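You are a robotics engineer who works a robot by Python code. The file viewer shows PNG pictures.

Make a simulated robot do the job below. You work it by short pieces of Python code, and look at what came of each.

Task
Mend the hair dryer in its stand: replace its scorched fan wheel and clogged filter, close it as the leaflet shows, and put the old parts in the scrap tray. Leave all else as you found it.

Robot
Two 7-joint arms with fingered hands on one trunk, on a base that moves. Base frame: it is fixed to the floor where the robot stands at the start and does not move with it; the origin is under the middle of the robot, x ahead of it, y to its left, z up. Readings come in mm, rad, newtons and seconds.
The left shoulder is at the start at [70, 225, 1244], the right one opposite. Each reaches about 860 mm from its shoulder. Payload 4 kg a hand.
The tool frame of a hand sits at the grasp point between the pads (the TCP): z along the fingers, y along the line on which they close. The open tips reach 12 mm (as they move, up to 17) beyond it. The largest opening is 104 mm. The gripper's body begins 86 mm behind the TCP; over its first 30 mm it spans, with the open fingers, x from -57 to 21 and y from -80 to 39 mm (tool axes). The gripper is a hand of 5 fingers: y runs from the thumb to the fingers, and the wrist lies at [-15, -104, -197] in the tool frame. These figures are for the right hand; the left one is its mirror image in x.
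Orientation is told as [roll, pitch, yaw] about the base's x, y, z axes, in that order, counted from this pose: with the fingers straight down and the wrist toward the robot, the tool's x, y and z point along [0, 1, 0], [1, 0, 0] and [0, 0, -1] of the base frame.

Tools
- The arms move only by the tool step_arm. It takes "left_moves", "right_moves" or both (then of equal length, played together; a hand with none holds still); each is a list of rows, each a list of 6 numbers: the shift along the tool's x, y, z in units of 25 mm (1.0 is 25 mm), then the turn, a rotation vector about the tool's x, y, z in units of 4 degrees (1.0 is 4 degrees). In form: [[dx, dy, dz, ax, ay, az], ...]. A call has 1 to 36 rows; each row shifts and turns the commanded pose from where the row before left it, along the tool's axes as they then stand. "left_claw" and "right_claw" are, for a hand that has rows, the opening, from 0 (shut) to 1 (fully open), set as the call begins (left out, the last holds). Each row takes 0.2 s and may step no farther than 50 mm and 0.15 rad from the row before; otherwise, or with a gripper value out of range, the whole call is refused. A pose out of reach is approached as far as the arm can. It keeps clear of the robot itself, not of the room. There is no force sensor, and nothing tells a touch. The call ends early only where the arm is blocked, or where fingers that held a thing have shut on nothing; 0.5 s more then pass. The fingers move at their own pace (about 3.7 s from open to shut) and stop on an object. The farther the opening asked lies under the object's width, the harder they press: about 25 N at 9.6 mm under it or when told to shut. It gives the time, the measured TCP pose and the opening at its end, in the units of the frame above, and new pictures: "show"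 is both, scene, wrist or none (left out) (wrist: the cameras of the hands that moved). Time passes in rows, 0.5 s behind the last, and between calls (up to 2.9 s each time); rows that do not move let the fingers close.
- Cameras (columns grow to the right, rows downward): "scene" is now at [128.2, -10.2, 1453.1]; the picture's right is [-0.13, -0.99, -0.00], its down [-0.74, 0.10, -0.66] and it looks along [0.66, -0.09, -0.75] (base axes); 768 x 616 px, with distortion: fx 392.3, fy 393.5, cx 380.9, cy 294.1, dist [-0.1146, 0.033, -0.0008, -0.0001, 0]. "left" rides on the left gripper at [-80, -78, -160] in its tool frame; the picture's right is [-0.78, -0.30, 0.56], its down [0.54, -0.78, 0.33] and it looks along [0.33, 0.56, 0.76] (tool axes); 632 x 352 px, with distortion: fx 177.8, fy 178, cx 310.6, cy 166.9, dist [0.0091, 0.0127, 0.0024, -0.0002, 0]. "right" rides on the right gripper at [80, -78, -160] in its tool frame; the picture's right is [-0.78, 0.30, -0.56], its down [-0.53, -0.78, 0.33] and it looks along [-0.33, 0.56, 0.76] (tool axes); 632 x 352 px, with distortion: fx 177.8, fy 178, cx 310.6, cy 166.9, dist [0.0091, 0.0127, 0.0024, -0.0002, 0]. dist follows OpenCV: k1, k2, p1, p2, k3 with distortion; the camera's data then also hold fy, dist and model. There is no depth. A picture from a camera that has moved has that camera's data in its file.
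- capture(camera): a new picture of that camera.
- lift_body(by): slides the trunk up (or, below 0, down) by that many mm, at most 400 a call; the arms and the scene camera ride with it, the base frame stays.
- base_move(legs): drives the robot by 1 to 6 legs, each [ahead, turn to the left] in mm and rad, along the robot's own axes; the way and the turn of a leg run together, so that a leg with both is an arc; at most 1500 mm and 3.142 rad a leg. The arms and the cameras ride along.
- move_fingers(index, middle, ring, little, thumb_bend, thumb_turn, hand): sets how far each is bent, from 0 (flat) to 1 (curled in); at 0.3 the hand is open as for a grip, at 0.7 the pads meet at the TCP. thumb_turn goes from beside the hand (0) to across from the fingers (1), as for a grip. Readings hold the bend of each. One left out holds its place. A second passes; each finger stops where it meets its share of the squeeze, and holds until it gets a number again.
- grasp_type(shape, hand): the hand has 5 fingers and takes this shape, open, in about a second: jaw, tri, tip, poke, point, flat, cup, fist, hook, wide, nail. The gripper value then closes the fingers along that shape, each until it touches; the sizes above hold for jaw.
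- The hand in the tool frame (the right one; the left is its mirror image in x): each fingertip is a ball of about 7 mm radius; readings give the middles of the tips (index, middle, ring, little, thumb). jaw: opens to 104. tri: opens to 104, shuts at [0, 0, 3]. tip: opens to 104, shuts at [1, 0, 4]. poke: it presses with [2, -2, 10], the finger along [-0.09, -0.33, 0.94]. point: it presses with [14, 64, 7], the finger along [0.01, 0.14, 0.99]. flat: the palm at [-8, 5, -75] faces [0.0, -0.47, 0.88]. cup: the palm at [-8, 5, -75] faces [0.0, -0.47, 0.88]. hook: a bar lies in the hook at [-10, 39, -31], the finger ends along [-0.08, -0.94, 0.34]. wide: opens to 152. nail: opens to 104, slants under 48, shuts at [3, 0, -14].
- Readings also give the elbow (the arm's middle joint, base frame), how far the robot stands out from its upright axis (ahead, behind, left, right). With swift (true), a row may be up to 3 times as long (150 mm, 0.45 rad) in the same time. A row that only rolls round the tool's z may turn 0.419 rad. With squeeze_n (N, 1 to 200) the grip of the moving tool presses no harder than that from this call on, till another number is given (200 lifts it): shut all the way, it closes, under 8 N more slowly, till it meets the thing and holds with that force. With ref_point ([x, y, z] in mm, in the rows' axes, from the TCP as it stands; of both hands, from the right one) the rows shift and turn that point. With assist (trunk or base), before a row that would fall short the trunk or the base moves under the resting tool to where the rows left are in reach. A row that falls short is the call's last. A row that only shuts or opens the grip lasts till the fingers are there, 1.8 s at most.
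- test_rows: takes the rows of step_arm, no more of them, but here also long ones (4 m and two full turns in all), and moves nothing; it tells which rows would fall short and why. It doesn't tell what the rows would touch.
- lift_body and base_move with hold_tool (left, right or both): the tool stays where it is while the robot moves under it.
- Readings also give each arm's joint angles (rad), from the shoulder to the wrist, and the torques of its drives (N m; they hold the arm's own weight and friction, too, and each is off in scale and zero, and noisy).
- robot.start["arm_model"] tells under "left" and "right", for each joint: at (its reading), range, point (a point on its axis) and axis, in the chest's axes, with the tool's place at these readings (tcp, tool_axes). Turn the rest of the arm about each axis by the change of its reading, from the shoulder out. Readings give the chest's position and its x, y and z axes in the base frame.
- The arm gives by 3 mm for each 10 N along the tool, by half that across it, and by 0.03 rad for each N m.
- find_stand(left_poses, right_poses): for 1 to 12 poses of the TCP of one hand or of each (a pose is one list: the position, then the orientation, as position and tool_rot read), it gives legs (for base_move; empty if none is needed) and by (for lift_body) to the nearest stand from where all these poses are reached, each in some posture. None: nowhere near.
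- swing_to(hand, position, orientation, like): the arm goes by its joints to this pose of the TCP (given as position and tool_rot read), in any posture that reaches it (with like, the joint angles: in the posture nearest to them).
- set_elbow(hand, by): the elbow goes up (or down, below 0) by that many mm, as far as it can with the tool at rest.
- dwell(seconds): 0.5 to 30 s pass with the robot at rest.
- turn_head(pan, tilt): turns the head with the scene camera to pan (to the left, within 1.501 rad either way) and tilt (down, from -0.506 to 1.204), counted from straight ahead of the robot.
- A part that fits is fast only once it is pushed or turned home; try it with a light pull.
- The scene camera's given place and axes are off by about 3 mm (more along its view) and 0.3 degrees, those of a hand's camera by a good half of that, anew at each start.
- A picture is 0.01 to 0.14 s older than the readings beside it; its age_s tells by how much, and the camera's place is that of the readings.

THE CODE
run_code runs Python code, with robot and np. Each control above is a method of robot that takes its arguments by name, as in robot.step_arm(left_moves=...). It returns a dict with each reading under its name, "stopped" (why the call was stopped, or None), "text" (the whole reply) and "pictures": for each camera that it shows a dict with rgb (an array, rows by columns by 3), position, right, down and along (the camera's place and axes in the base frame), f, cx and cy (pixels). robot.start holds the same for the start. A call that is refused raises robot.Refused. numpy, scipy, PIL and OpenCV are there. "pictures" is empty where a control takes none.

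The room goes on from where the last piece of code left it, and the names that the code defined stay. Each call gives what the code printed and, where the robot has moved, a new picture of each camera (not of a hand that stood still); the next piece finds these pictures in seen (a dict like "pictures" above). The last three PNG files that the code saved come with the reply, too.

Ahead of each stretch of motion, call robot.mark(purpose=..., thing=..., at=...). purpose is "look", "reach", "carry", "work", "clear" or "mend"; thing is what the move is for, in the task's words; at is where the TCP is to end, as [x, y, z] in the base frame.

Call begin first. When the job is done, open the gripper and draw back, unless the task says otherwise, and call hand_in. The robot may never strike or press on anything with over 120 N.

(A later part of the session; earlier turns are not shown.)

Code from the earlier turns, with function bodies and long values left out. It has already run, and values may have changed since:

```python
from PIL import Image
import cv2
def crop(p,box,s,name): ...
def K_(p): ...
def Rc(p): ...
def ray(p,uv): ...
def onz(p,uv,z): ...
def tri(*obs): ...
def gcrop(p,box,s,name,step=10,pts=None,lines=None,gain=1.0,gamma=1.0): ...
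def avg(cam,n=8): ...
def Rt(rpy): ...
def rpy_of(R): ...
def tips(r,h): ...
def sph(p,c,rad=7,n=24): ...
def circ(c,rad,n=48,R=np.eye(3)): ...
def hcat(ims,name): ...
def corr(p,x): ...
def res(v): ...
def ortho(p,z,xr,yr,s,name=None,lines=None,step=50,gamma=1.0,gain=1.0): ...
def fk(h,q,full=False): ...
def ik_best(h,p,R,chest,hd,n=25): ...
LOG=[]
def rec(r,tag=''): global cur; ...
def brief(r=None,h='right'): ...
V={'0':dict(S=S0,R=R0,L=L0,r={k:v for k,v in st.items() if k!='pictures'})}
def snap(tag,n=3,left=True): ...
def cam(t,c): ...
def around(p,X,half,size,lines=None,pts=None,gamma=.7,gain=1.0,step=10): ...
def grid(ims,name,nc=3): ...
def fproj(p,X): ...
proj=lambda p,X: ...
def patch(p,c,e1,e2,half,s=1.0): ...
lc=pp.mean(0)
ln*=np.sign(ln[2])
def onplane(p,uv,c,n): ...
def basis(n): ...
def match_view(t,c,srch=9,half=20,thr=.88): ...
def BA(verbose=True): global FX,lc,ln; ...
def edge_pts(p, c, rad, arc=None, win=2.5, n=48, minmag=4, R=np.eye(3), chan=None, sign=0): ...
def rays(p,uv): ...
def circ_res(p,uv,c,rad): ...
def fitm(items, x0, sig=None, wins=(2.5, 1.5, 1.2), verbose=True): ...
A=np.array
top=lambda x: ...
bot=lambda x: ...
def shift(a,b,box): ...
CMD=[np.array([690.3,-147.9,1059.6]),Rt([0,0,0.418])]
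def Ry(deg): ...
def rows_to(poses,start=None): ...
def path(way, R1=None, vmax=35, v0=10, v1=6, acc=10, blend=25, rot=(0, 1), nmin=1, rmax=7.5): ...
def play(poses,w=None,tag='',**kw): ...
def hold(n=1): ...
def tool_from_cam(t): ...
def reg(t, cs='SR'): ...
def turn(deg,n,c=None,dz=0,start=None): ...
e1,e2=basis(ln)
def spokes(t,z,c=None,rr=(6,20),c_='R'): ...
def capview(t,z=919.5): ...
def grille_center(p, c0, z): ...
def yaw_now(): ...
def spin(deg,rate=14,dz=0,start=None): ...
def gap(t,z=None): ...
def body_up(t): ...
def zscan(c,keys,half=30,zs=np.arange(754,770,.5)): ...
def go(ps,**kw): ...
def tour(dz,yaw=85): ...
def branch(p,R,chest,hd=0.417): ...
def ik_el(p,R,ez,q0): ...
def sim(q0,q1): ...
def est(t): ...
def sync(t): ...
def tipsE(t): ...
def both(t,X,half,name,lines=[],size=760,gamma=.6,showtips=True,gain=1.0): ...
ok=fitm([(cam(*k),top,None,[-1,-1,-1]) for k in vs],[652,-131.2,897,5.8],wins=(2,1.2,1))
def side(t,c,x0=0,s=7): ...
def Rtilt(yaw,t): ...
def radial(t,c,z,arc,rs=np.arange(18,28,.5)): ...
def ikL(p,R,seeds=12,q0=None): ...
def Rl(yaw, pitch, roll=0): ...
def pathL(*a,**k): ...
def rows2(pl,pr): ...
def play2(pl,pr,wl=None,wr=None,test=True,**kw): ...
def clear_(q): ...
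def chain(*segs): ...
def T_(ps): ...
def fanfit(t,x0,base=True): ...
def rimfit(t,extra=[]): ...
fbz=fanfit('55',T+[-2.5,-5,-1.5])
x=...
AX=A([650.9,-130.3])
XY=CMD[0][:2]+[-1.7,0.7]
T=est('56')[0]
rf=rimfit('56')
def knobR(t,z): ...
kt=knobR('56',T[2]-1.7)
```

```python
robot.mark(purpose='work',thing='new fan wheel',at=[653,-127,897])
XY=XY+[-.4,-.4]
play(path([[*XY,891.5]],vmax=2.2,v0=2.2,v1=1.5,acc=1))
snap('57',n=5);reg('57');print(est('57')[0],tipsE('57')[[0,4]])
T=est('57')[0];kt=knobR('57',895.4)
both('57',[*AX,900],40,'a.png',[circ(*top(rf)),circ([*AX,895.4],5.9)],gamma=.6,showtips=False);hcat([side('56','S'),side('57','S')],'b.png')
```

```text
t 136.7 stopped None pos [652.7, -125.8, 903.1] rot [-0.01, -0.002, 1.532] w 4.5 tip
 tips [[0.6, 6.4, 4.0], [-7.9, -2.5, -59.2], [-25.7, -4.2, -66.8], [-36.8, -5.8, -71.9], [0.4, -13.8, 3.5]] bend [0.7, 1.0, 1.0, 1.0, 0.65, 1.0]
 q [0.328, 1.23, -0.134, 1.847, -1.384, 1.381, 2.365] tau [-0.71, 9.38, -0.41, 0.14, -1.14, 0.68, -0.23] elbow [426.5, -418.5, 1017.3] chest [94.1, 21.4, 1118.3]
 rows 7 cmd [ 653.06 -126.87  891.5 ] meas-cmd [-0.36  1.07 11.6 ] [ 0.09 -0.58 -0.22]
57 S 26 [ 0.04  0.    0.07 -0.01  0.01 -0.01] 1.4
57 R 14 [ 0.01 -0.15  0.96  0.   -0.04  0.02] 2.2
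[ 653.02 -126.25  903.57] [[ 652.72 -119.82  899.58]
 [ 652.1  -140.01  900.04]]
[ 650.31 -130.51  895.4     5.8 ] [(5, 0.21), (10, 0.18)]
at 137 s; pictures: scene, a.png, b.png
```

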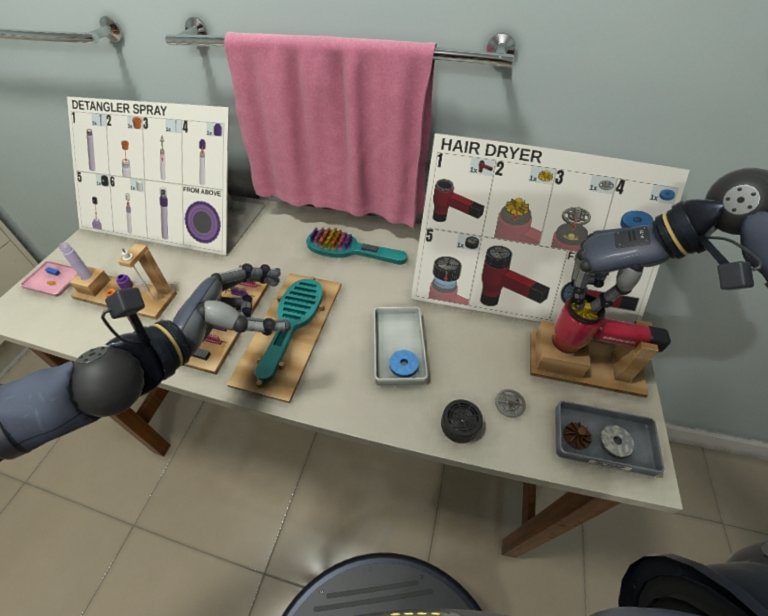

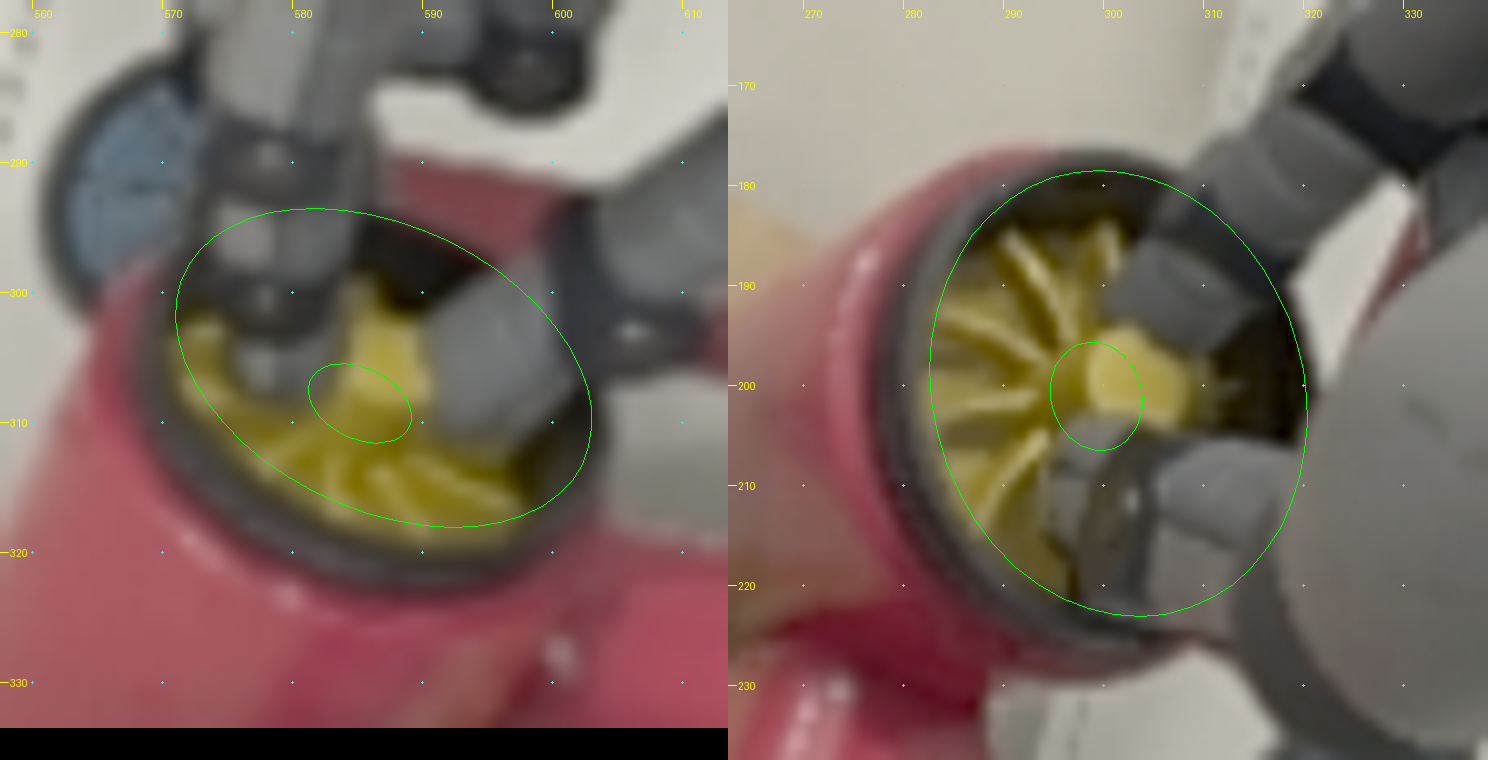

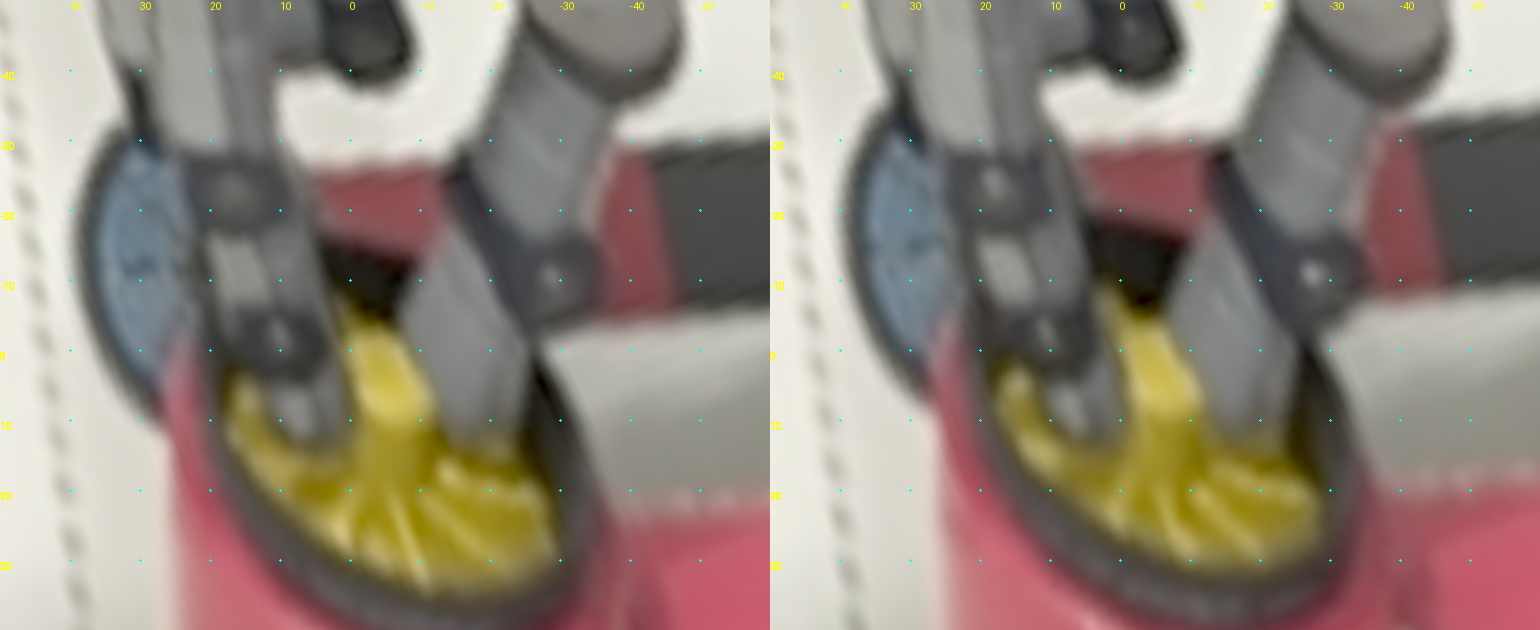

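```python
def peak(p,uv,h=2):
    u,v=int(round(uv[0])),int(round(uv[1]));G=p['f32'].mean(2)[v-h:v+h+1,u-h:u+h+1];w=np.clip(G-(np.median(G)+G.max())/2,0,None);Y,X=np.mgrid[-h:h+1,-h:h+1];return u+(w*X).sum()/w.sum(),v+(w*Y).sum()/w.sum()
for t in ('48','49','50','55'):
    uv=peak(V[t]['S'],(582.3,314));print(t,uv,onz(cam(t,'S'),uv,882.5))
for t,zs in (('56',(904,905)),('57',(901.5,902.5,903.5))):
  for z in zs:
    a=fitm([(cam(t,'R'),top,(-100,10),[-1,-1,-1]),(cam(t,'R'),top,(90,170),[-1,-1,-1])],[*AX,z,5.9],sig=[3,3,.02,.3],wins=(1.5,1.2,1),verbose=False)
    b=fitm([(cam(t,'S'),top,(-50,60),[-1,-1,-1]),(cam(t,'S'),top,(160,215),[-1,-1,-1])],[*AX,z,5.9],sig=[3,3,.02,.3],wins=(1.5,1.2,1),verbose=False);print(t,a,b)
def blade_center(t,c,z,n=11,rr=(8,15)):
    p=cam(t,c);az=np.arctan2(p['position'][1]-AX[1],p['position'][0]-AX[0]);G=p['f32'][...,0].astype(np.float32);rs=np.arange(*rr,.5)
    th=az+np.radians(np.arange(-115,-30,1.5) if c=='R' else np.arange(-40,45,1.5))
    def S_(cx,cy,d):
        X=np.stack([cx+np.outer(rs,np.cos(th+d)),cy+np.outer(rs,np.sin(th+d)),np.full((len(rs),len(th)),z)],-1).reshape(-1,3);uv=fproj(p,X).astype(np.float32);return cv2.remap(G,uv[None,:,0],uv[None,:,1],cv2.INTER_CUBIC)[0]
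    return max((round(np.corrcoef(S_(AX[0]+a,AX[1]+b,0),S_(AX[0]+a,AX[1]+b,2*np.pi/n))[0,1],3),AX[0]+a,AX[1]+b) for a in np.arange(-3,3.1,.3) for b in np.arange(-3,3.1,.3))
ims=[ortho(cam(t,c),z,(AX[0]-30,AX[0]+30),(AX[1]-30,AX[1]+30),8,lines=[circ([*AX,0],20.5),circ([*AX,0],6),circ([*AX,0],1.5)],step=100,gain=g,gamma=.7) for t,c,z,g in (('50','S',882.5,6),('55','R',875,1.5),('48','R',875,1.5),('56','R',893.5,1.5),('57','R',891,1.5),('47','R',891,2.5))]
grid(ims,'a.png')
X=onplane(cam('1','S'),(438,243),lc,ln);ims=[]
for k in (('55','S'),('1','L'),('1','R'),('2','R'),('55','L'),('31','R')):
    a=patch(cam(*k),X,e1,e2,22,10)
    if a is not None: ims.append(Image.fromarray((np.clip(a/150,0,1)**.6*255).astype(np.uint8)))
grid(ims,'b.png')
```

```text
48 (np.float64(581.6887417218543), np.float64(315.15562913907286)) [ 649.17 -129.58  882.5 ]
49 (np.float64(582.2563559322034), np.float64(314.0)) [ 651.35 -130.45  882.5 ]
50 (np.float64(582.344387755102), np.float64(314.0)) [ 651.36 -130.51  882.5 ]
55 (np.float64(581.438596491228), np.float64(314.8671679197995)) [ 649.95 -129.27  882.5 ]
56 [ 652.29 -129.28  904.      6.  ] [ 652.06 -131.05  904.      6.26]
56 [ 651.82 -129.69  905.      5.99] [ 651.08 -130.62  905.      6.26]
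57 [ 651.87 -129.44  901.5     6.08] [ 652.21 -131.06  901.5     6.27]
57 [ 651.39 -129.92  902.5     6.07] [ 651.23 -130.66  902.5     6.27]
57 [ 650.89 -130.38  903.5     6.04] [ 650.23 -130.12  903.5     6.28]
at 137 s; pictures: a.png, b.png
```

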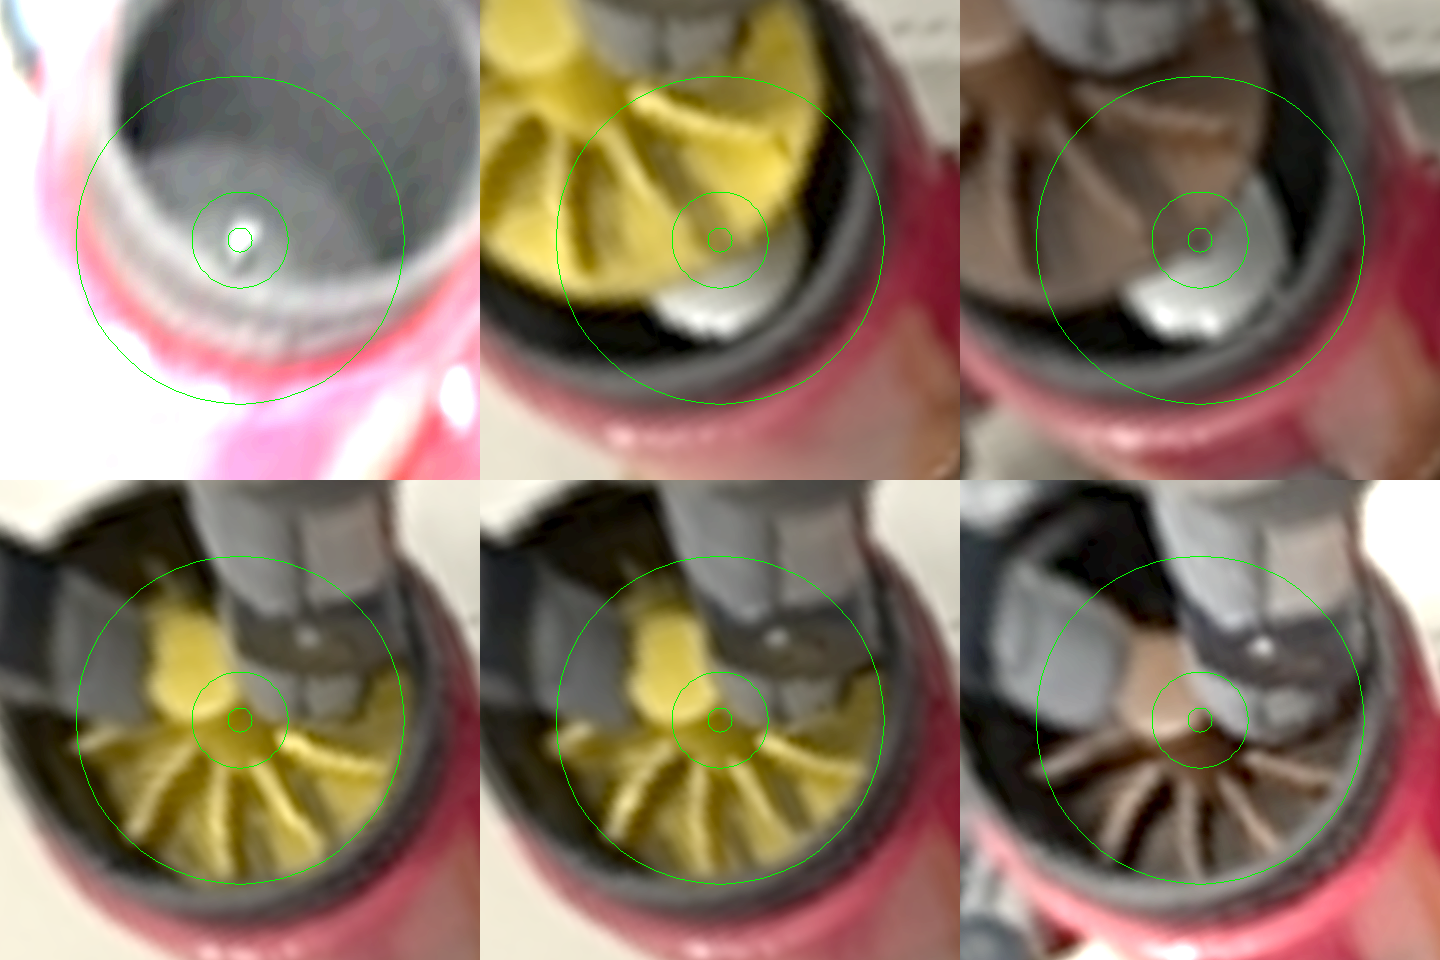

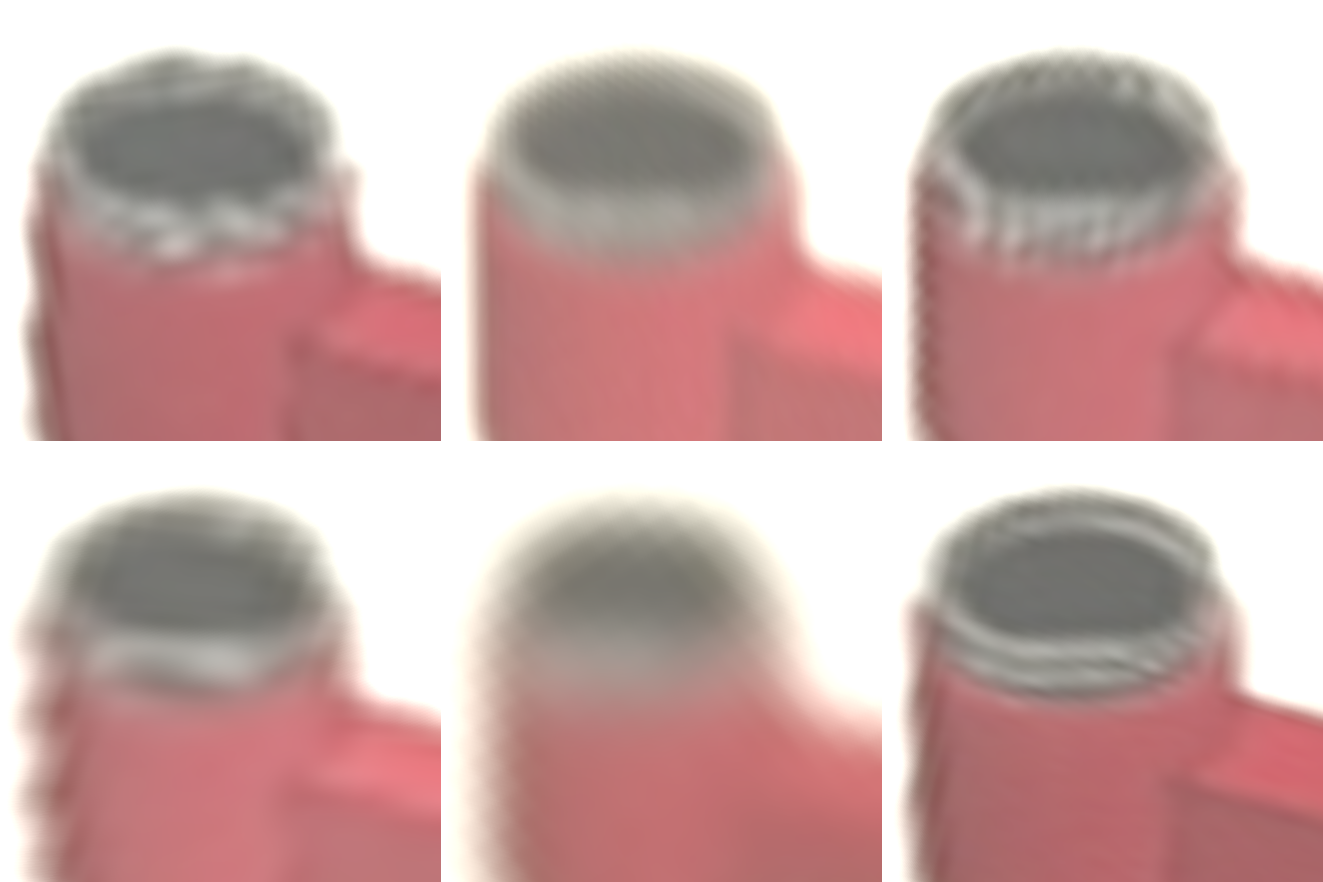

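```python
def ring(c,r0,r1,z,n=8,a0=180,yaw=None): return [(A([c[0]+(r0+(r1-r0)*k/n)*np.cos(np.radians(a0+360*k/n)),c[1]+(r0+(r1-r0)*k/n)*np.sin(np.radians(a0+360*k/n)),z]),CMD[1]) for k in range(n+1)]
ps=[(A([*XY,897]),CMD[1]),(A([*XY,902.5]),CMD[1])]+ring(XY,1.0,1.3,902.5)+[(A([*XY,901]),CMD[1]),(A([*XY,899.5]),CMD[1])]
play(ps)
snap('58',n=5);reg('58');print(est('58')[0],tipsE('58')[[0,4]])
both('58',[*AX,900],40,'a.png',[circ(*top(rf)),circ([*AX,895.4],5.9)],gamma=.6,showtips=False);hcat([side('57','S'),side('58','S')],'b.png')
```

```text
t 139.7 stopped None pos [652.8, -126.2, 899.9] rot [0.001, 0.004, 1.534] w 6.2 tip
 tips [[0.6, 6.4, 4.0], [-7.9, -2.5, -59.2], [-25.7, -4.2, -66.8], [-36.8, -5.8, -71.9], [0.2, -14.5, 2.7]] bend [0.69, 1.0, 1.0, 1.0, 0.64, 1.0]
 q [0.323, 1.234, -0.14, 1.852, -1.382, 1.379, 2.367] tau [8.23, 11.18, 6.88, 1.65, 0.42, -0.54, -0.02] elbow [427.9, -418.3, 1019.0] chest [97.4, 21.2, 1118.9]
 rows 13 cmd [ 653.06 -126.87  899.5 ] meas-cmd [-0.26  0.67  0.4 ] [-0.23  0.07 -0.11]
58 S 27 [ 0.02  0.01 -0.01 -0.01  0.01  0.  ] 1.7
58 R 14 [ 0.07 -0.47  0.61  0.05 -0.01 -0.  ] 1.8
[ 652.2  -126.52  900.05] [[ 651.85 -120.11  896.03]
 [ 651.45 -141.01  897.41]]
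at 140 s; pictures: scene, right, a.png, b.png
```

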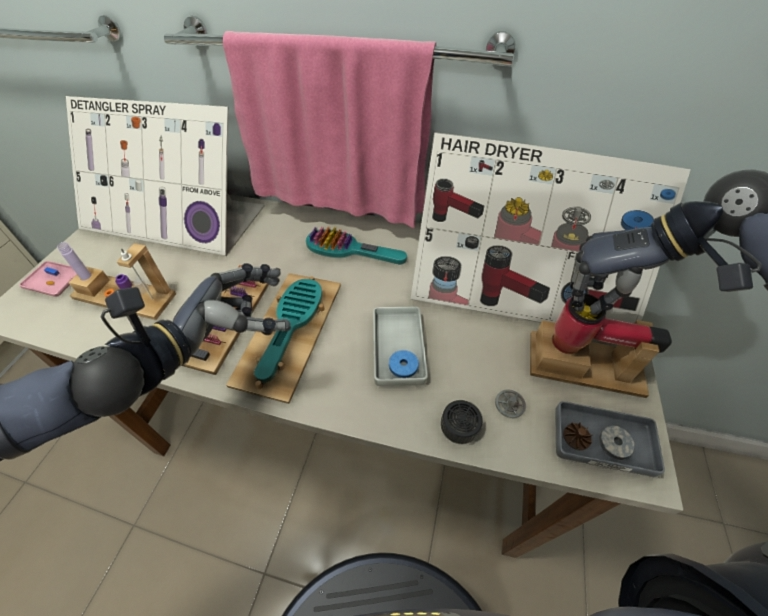

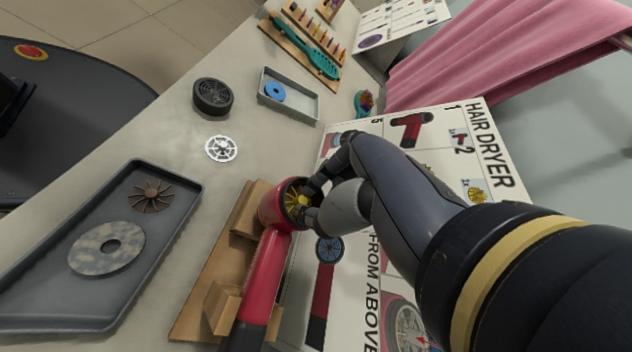

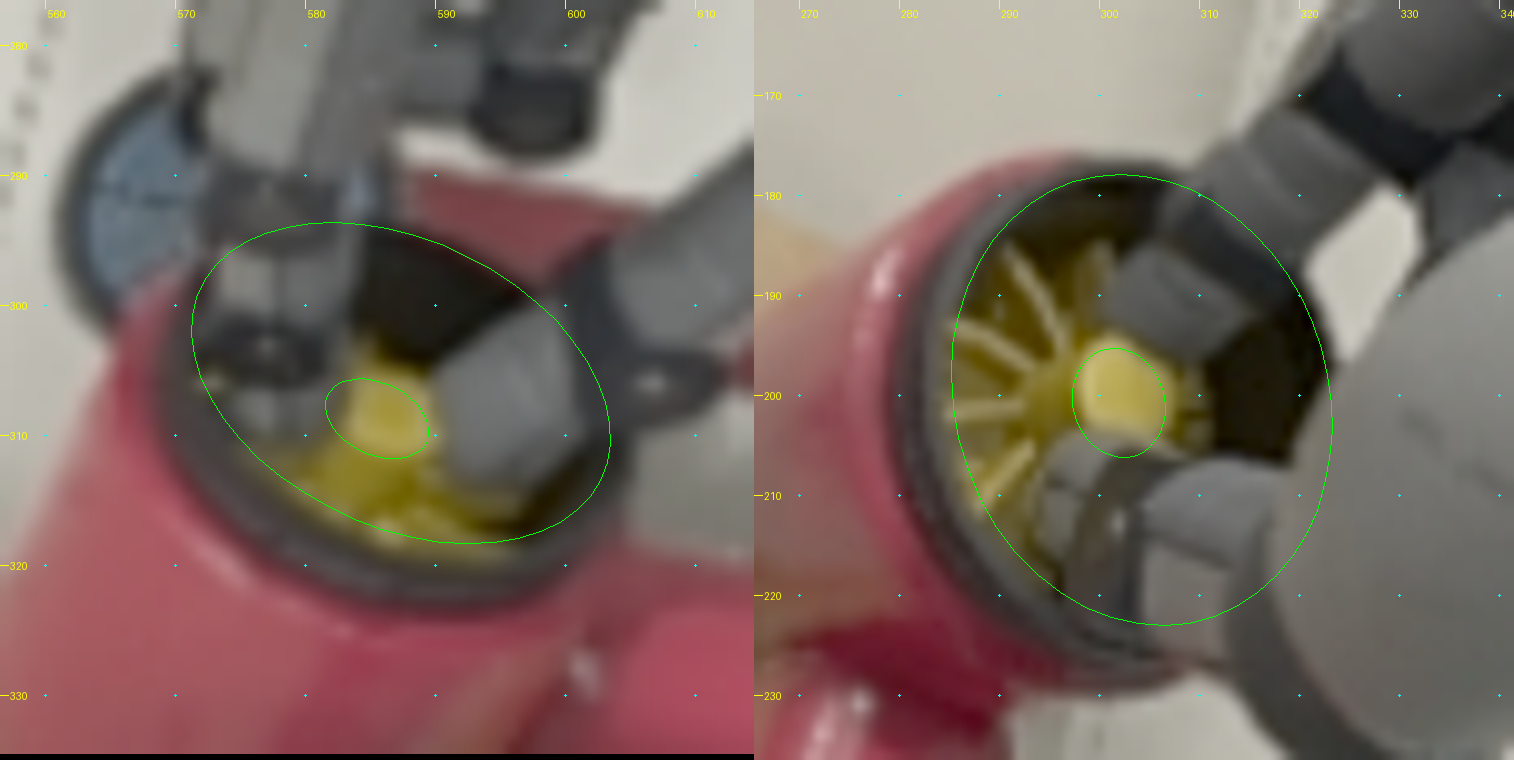

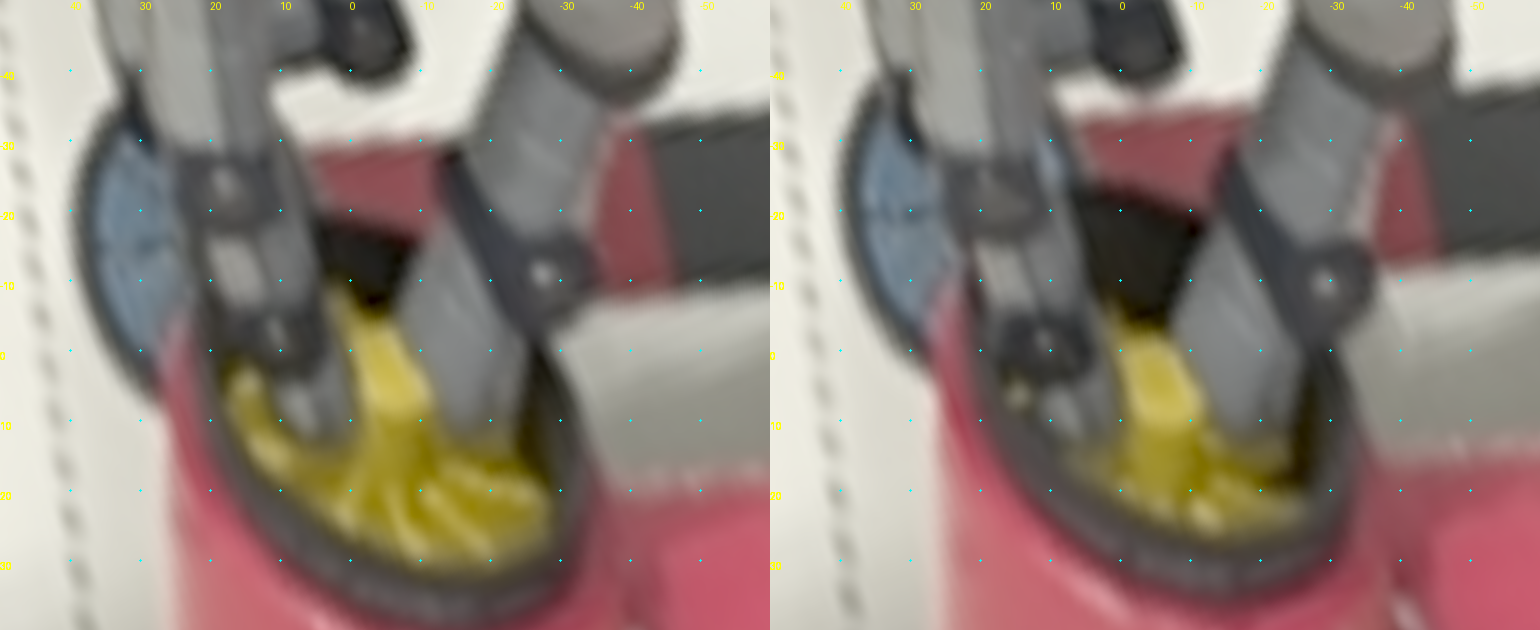

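```python
def knob3(t,z0=896):
    return fitm([(cam(t,'R'),top,(-100,10),[-1,-1,-1]),(cam(t,'R'),top,(90,170),[-1,-1,-1]),(cam(t,'S'),top,(-50,60),[-1,-1,-1]),(cam(t,'S'),top,(160,215),[-1,-1,-1])],[*AX,z0,6.1],sig=[.3,.3,5,.3],wins=(2,1.2,1))
def neckz(t): return fitm([(cam(t,'S'),lambda x:(A(x[:3]),26.3),(-70,70),[1,-1,0]),(cam(t,'R'),lambda x:(A(x[:3]),26.3),(-80,20),[1,-1,0])],[*AX,893],sig=[.3,.3,5],wins=(2,1.5,1.2))
play(path([[*XY,887]],vmax=3,v0=2,v1=2,acc=1))
snap('59',n=5);reg('59');print(est('59')[0],tipsE('59')[[0,4]])
for t in ('58','59'): print(t,knob3(t)[2]-neckz(t)[2])
print('old',ok[2]-neckz('33')[2])
both('59',[*AX,900],40,'a.png',[circ(*top(rf)),circ([*AX,895.4],5.9)],gamma=.6,showtips=False)
if knob3('59')[2]<896.3:
    play(path([[*XY,901]],vmax=4,v0=4,v1=1.5,acc=1))
    snap('60',n=5);reg('60');print(est('60')[0],tipsE('60')[[0,4]]);print(knob3('60')[2]-neckz('60')[2])
    both('60',[*AX,900],40,'b.png',[circ(*top(rf)),circ([*AX,895.4],5.9)],gamma=.6,showtips=False)
```

```text
t 141.2 stopped None pos [652.0, -126.7, 896.3] rot [-0.006, -0.001, 1.532] w 4.0 tip
 tips [[0.6, 5.3, 3.7], [-7.9, -2.5, -59.2], [-25.7, -4.2, -66.8], [-36.8, -5.8, -71.9], [-1.1, -14.8, 3.3]] bend [0.7, 1.0, 1.0, 1.0, 0.65, 1.0]
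 q [0.312, 1.23, -0.141, 1.847, -1.388, 1.365, 2.356] tau [0.68, 9.94, 1.45, 0.53, -0.67, 0.43, -0.19] elbow [423.5, -418.5, 1017.7] chest [95.5, 20.0, 1120.5]
 rows 5 cmd [ 653.06 -126.87  887.  ] meas-cmd [-1.06  0.17  9.3 ] [ 0.04 -0.35 -0.22]
59 S 28 [ 0.09  0.01  0.12 -0.01  0.01 -0.02] 2.7
59 R 14 [-0.34 -0.2  -0.07  0.04  0.03  0.05] 1.5
[ 652.42 -125.97  896.56] [[ 652.05 -120.65  892.86]
 [ 652.95 -140.8   893.26]]
[ 650.6  -130.12  897.15    6.16] [(15, 0.27), (10, 0.18), (12, 0.3), (8, 0.19)]
[ 651.02 -130.63  892.67] [(19, 0.24), (14, 0.14)]
58 4.481398951475285
[ 650.97 -129.99  894.78    6.05] [(15, 0.14), (8, 0.13), (12, 0.21), (8, 0.09)]
[ 651.06 -130.33  892.55] [(19, 0.22), (14, 0.17)]
59 2.2257455081133912
[ 651.25 -130.43  893.65] [(19, 0.11), (14, 0.56)]
old 1.8795961745266823
[ 650.97 -129.99  894.78    6.05] [(15, 0.14), (8, 0.13), (12, 0.21), (8, 0.09)]
t 142.7 stopped None pos [652.2, -126.8, 899.8] rot [0.001, 0.001, 1.535] w 4.5 tip
 tips [[2.2, 5.4, 3.9], [-7.9, -2.5, -59.2], [-25.7, -4.2, -66.8], [-36.8, -5.8, -71.9], [-0.5, -14.3, 3.7]] bend [0.7, 1.0, 1.0, 1.0, 0.65, 1.0]
 q [0.321, 1.236, -0.141, 1.848, -1.379, 1.375, 2.363] tau [10.03, 12.04, 8.21, 2.15, 0.93, -0.81, 0.0] elbow [432.9, -419.4, 1017.4] chest [98.2, 20.2, 1119.5]
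 rows 5 cmd [ 653.06 -126.87  901.  ] meas-cmd [-0.86  0.07 -1.2 ] [-0.06  0.06 -0.05]
60 S 27 [ 0.06 -0.01  0.01 -0.01  0.01 -0.  ] 1.7
60 R 14 [ 0.32  0.37  1.29 -0.05 -0.04  0.02] 3.5
[ 652.55 -127.13  899.27] [[ 650.55 -121.66  895.36]
 [ 652.5  -141.45  895.61]]
[ 650.5  -130.48  896.25    5.96] [(15, 0.03), (9, 0.24), (13, 0.12), (8, 0.26)]
[ 650.54 -131.24  893.73] [(19, 0.25), (14, 0.08)]
2.5230499059125577
at 143 s; pictures: scene, a.png, b.png
```

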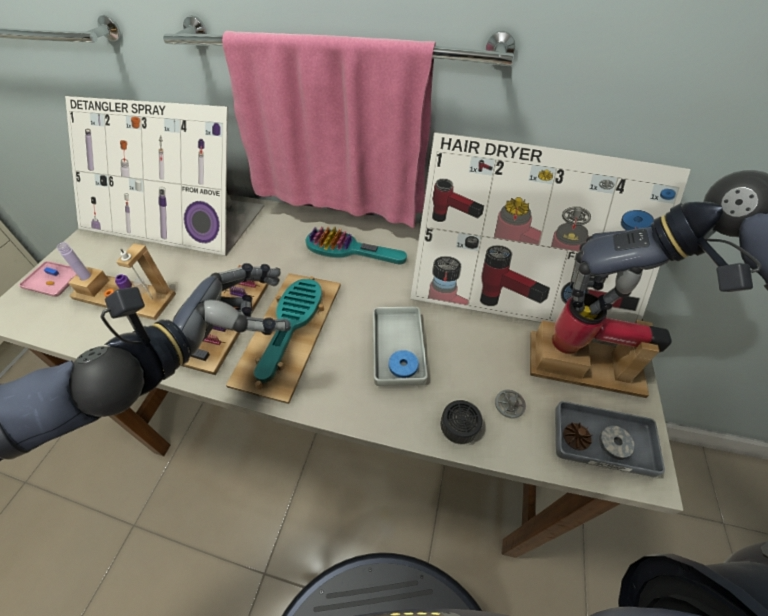

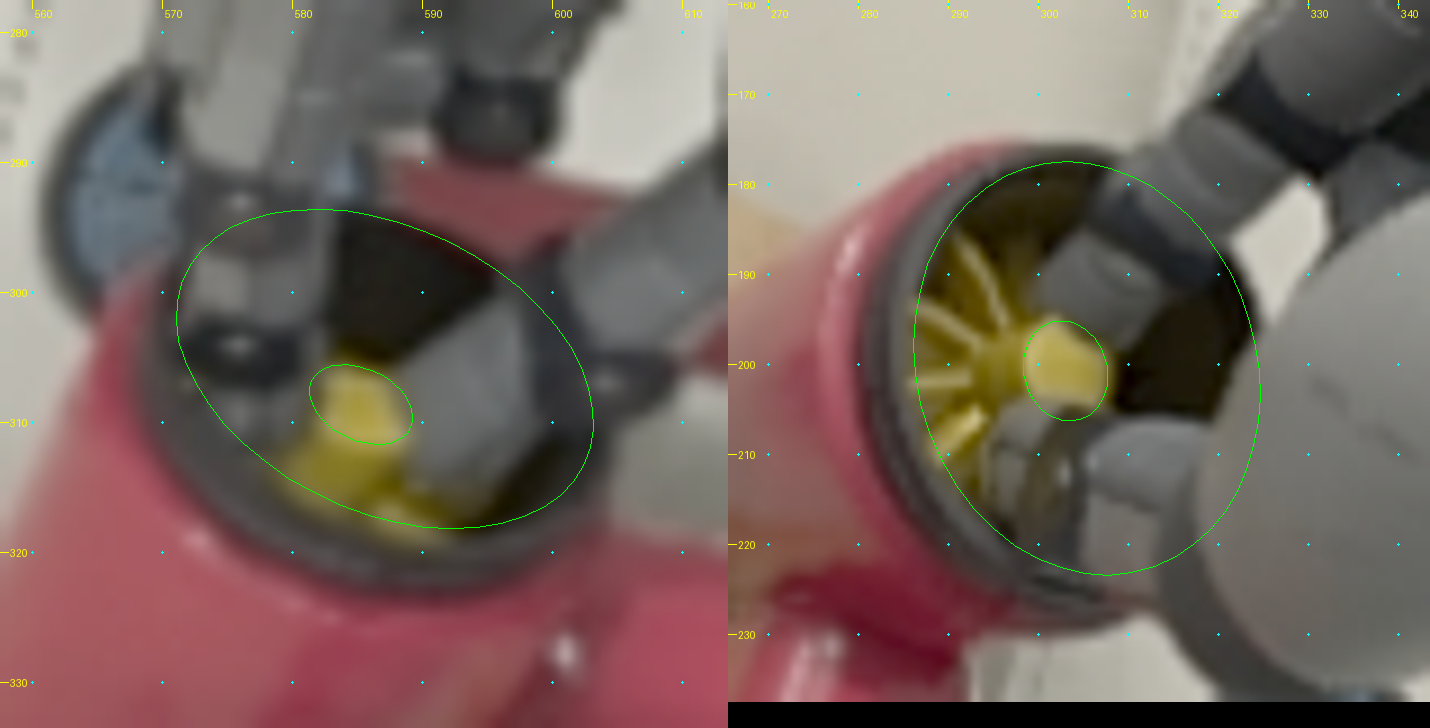

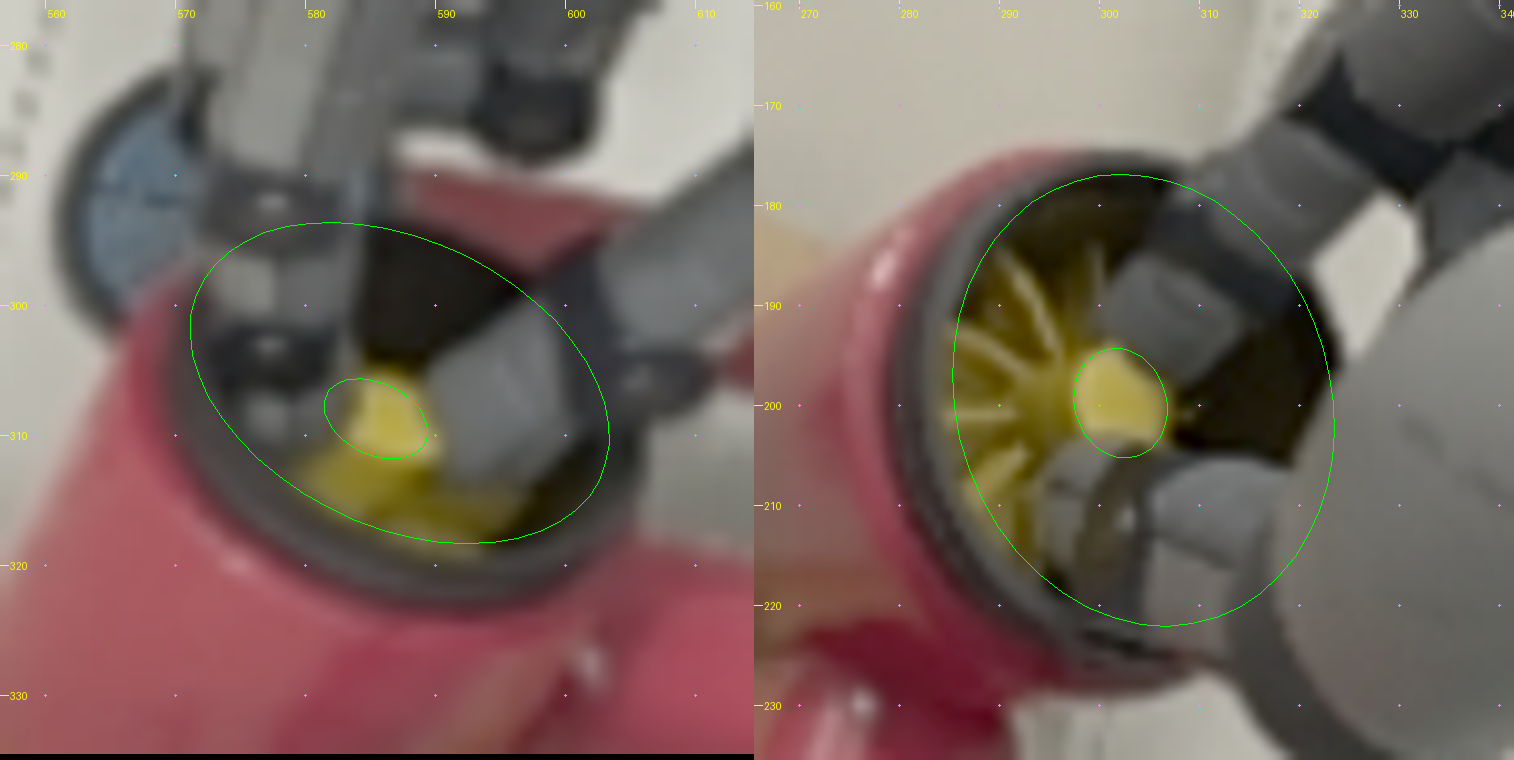

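```python
snap('61',3,False);reg('61')
print(est('61'),tipsE('61'))
both('61',[*AX,900],45,'a.png',lines=[circ([*AX,902.2],23.6)])
around(cam('61','S'),A([545,-58,770]),45,760,lines=[circ([545,-58,764],23.6),circ([545,-58,778],5.25)]).save('b.png')
Image.fromarray(V['61']['S']['rgb']).save('c.png')
for t,r in LOG[-14:]: print(t,r['time_s'],r['right_position'],r['right_width'],r['right_fingertips'][0],r['right_fingertips'][4],r.get('cmd',[None])[0])
```

```text
61 S 27 [ 0.06 -0.01  0.02 -0.01  0.01 -0.  ] 1.7
61 R 14 [ 0.31  0.37  1.29 -0.05 -0.04  0.02] 3.5
(array([ 652.55, -127.14,  899.27]), array([[-1.  ,  0.04, -0.  ],
       [ 0.04,  1.  , -0.  ],
       [ 0.  , -0.  , -1.  ]])) [[ 650.55 -121.66  895.36]
 [ 660.39 -129.8   958.47]
 [ 678.12 -132.16  966.07]
 [ 689.16 -134.18  971.16]
 [ 652.49 -141.45  895.61]]
 112.8 [650.8, -129.6, 905.2] 7.9 [2.1, 10.3, 4.0] [-1.7, -10.6, 3.3] [ 651.9 -131.   906. ]
 114.3 [652.0, -130.0, 938.2] 7.9 [2.1, 10.3, 4.0] [0.7, -11.2, 3.1] [ 652. -131.  940.]
 118.0 [516.2, -162.1, 786.7] 6.8 [2.1, 10.3, 4.0] [0.7, -11.2, 3.1] [ 517.  -162.   786.3]
 120.3 [497.3, -161.2, 844.9] 21.2 [-0.7, 18.0, 5.2] [-0.1, -18.7, 2.9] [ 500. -160.  845.]
 125.4 [632.4, 153.0, 804.2] 21.6 [-0.7, 18.0, 5.2] [-0.1, -18.7, 2.9] [632.64 150.58 803.  ]
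 127.1 [633.8, 152.2, 785.2] 21.6 [-0.7, 18.0, 5.2] [-0.1, -18.7, 2.9] [633.14 150.98 784.8 ]
 128.6 [633.7, 151.9, 785.0] 4.8 [1.6, 5.2, 4.5] [0.2, -15.0, 3.0] [633.14 150.98 784.8 ]
 129.9 [632.4, 150.9, 812.4] 4.8 [0.6, 6.4, 3.7] [0.2, -15.0, 3.0] [633.14 150.98 814.8 ]
 133.3 [655.5, -126.9, 930.1] 4.8 [1.3, 6.8, 5.5] [0.2, -15.0, 3.0] [ 654. -126.  932.]
 135.0 [653.8, -125.2, 906.4] 4.8 [1.3, 6.8, 5.5] [0.2, -15.0, 3.0] [ 653.46 -126.47  906.  ]
 136.7 [652.7, -125.8, 903.1] 4.5 [0.6, 6.4, 4.0] [0.4, -13.8, 3.5] [ 653.06 -126.87  891.5 ]
 139.7 [652.8, -126.2, 899.9] 6.2 [0.6, 6.4, 4.0] [0.2, -14.5, 2.7] [ 653.06 -126.87  899.5 ]
 141.2 [652.0, -126.7, 896.3] 4.0 [0.6, 5.3, 3.7] [-1.1, -14.8, 3.3] [ 653.06 -126.87  887.  ]
 142.7 [652.2, -126.8, 899.8] 4.5 [2.2, 5.4, 3.9] [-0.5, -14.3, 3.7] [ 653.06 -126.87  901.  ]
at 143 s; pictures: a.png, b.png, c.png
```

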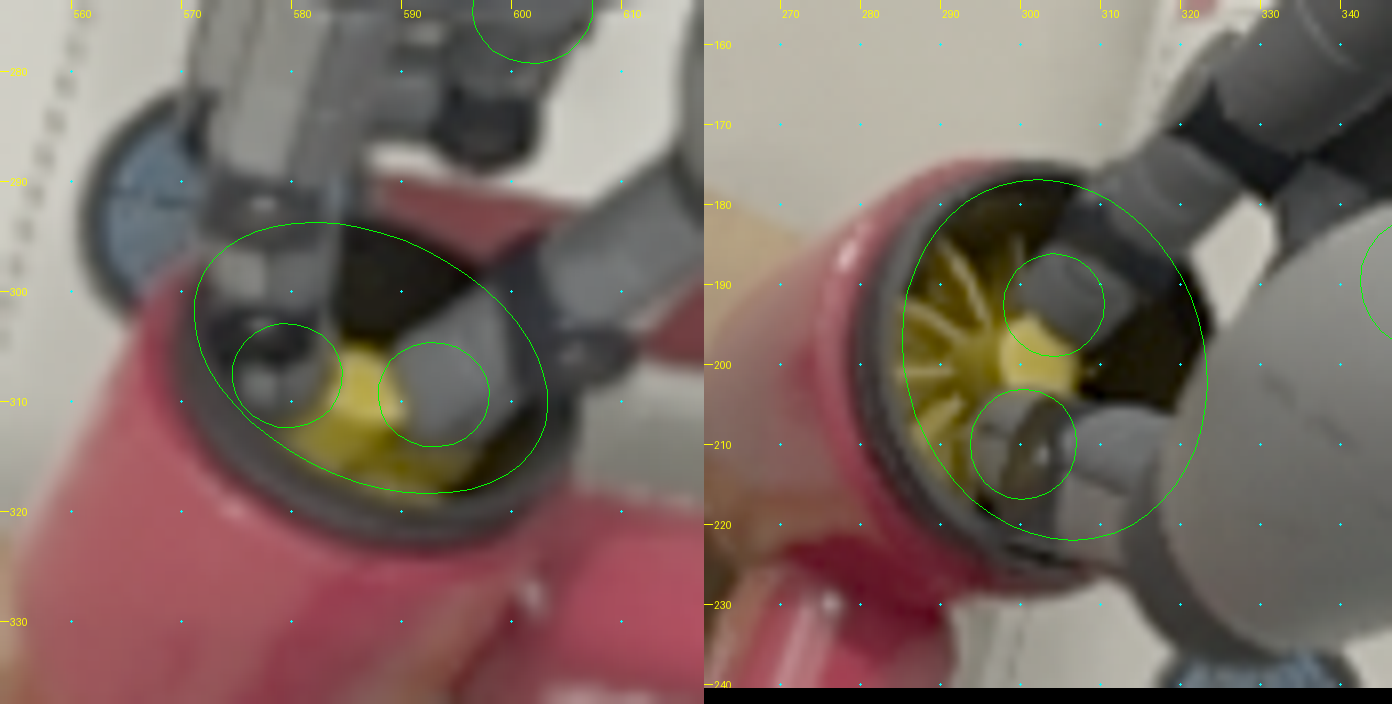

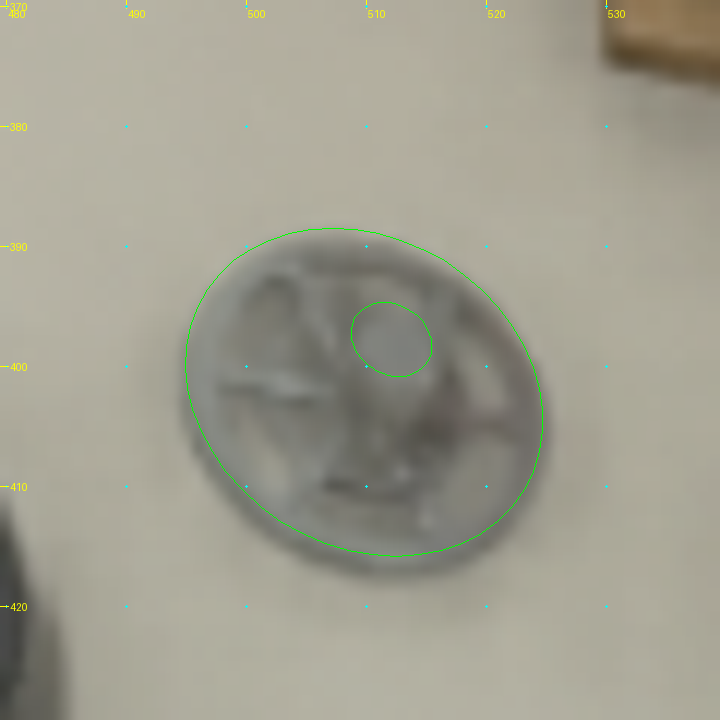

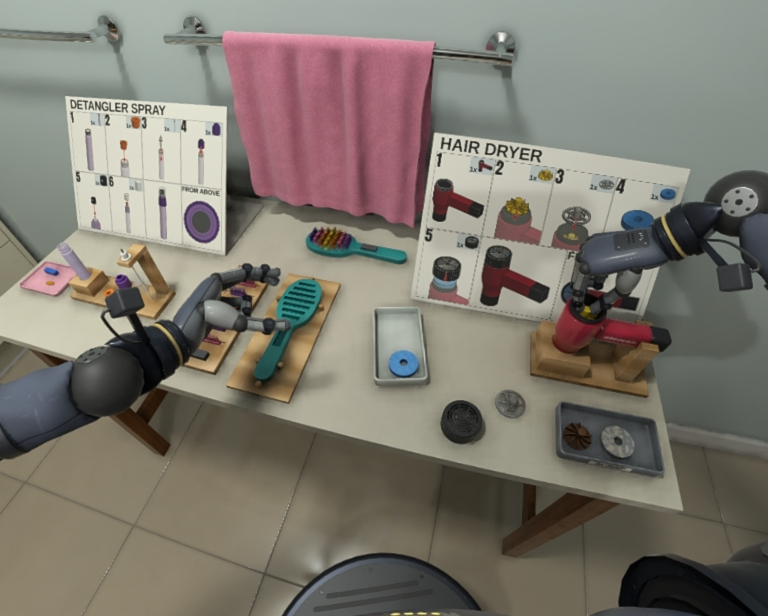

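```python
robot.mark(purpose='clear',thing='new fan wheel',at=[652.5,-130,935])
R=CMD[1]
ps=[(A([653.0,-127.2,898.8]),R),(A([652.8,-128.6,898.5]),R),(A([652.6,-130.0,898.8]),R)]
go(ps,w=13)
snap('62',2,False);reg('62');print(tipsE('62')[[0,4]])
both('62',[*AX,900],45,'a.png',lines=[circ([*AX,902.2],23.6)])
# guard on the table
g=fitm([(cam('62','S'),top,(100,260),[-1,-1,-1]),(cam('62','S'),lambda x:(A([x[0],x[1],760.3]),x[3]),(-80,80),[-1,-1,-1])],[545,-58,763.8,23.4],sig=[3,3,.2,.5],wins=(1.5,1.2,1))
```

```text
t 143.8 stopped None pos [651.2, -129.1, 899.5] rot [0.0, 0.001, 1.535] w 15.0 tip
 tips [[1.4, 11.6, 3.5], [-7.9, -2.5, -59.2], [-25.7, -4.2, -66.8], [-36.8, -5.8, -71.9], [0.0, -15.0, 2.1]] bend [0.67, 1.0, 1.0, 1.0, 0.62, 1.0]
 q [0.309, 1.244, -0.133, 1.85, -1.372, 1.372, 2.358] tau [7.76, 12.38, 6.5, 1.14, 0.01, -0.13, 0.06] elbow [426.7, -420.7, 1021.3] chest [98.2, 19.6, 1118.4]
 rows 3 cmd [ 652.6 -130.   898.8] meas-cmd [-1.4  0.9  0.7] [-0.06  0.   -0.05]
62 S 27 [ 0.09 -0.02  0.06 -0.01  0.   -0.01] 1.3
62 R 14 [-0.5  -0.01  0.77  0.   -0.09  0.01] 2.3
[[ 650.92 -117.21  896.16]
 [ 651.33 -143.84  897.63]]
[546.17 -59.29 763.8   23.15] [(18, 0.12)]
at 144 s; pictures: scene, right, a.png
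```

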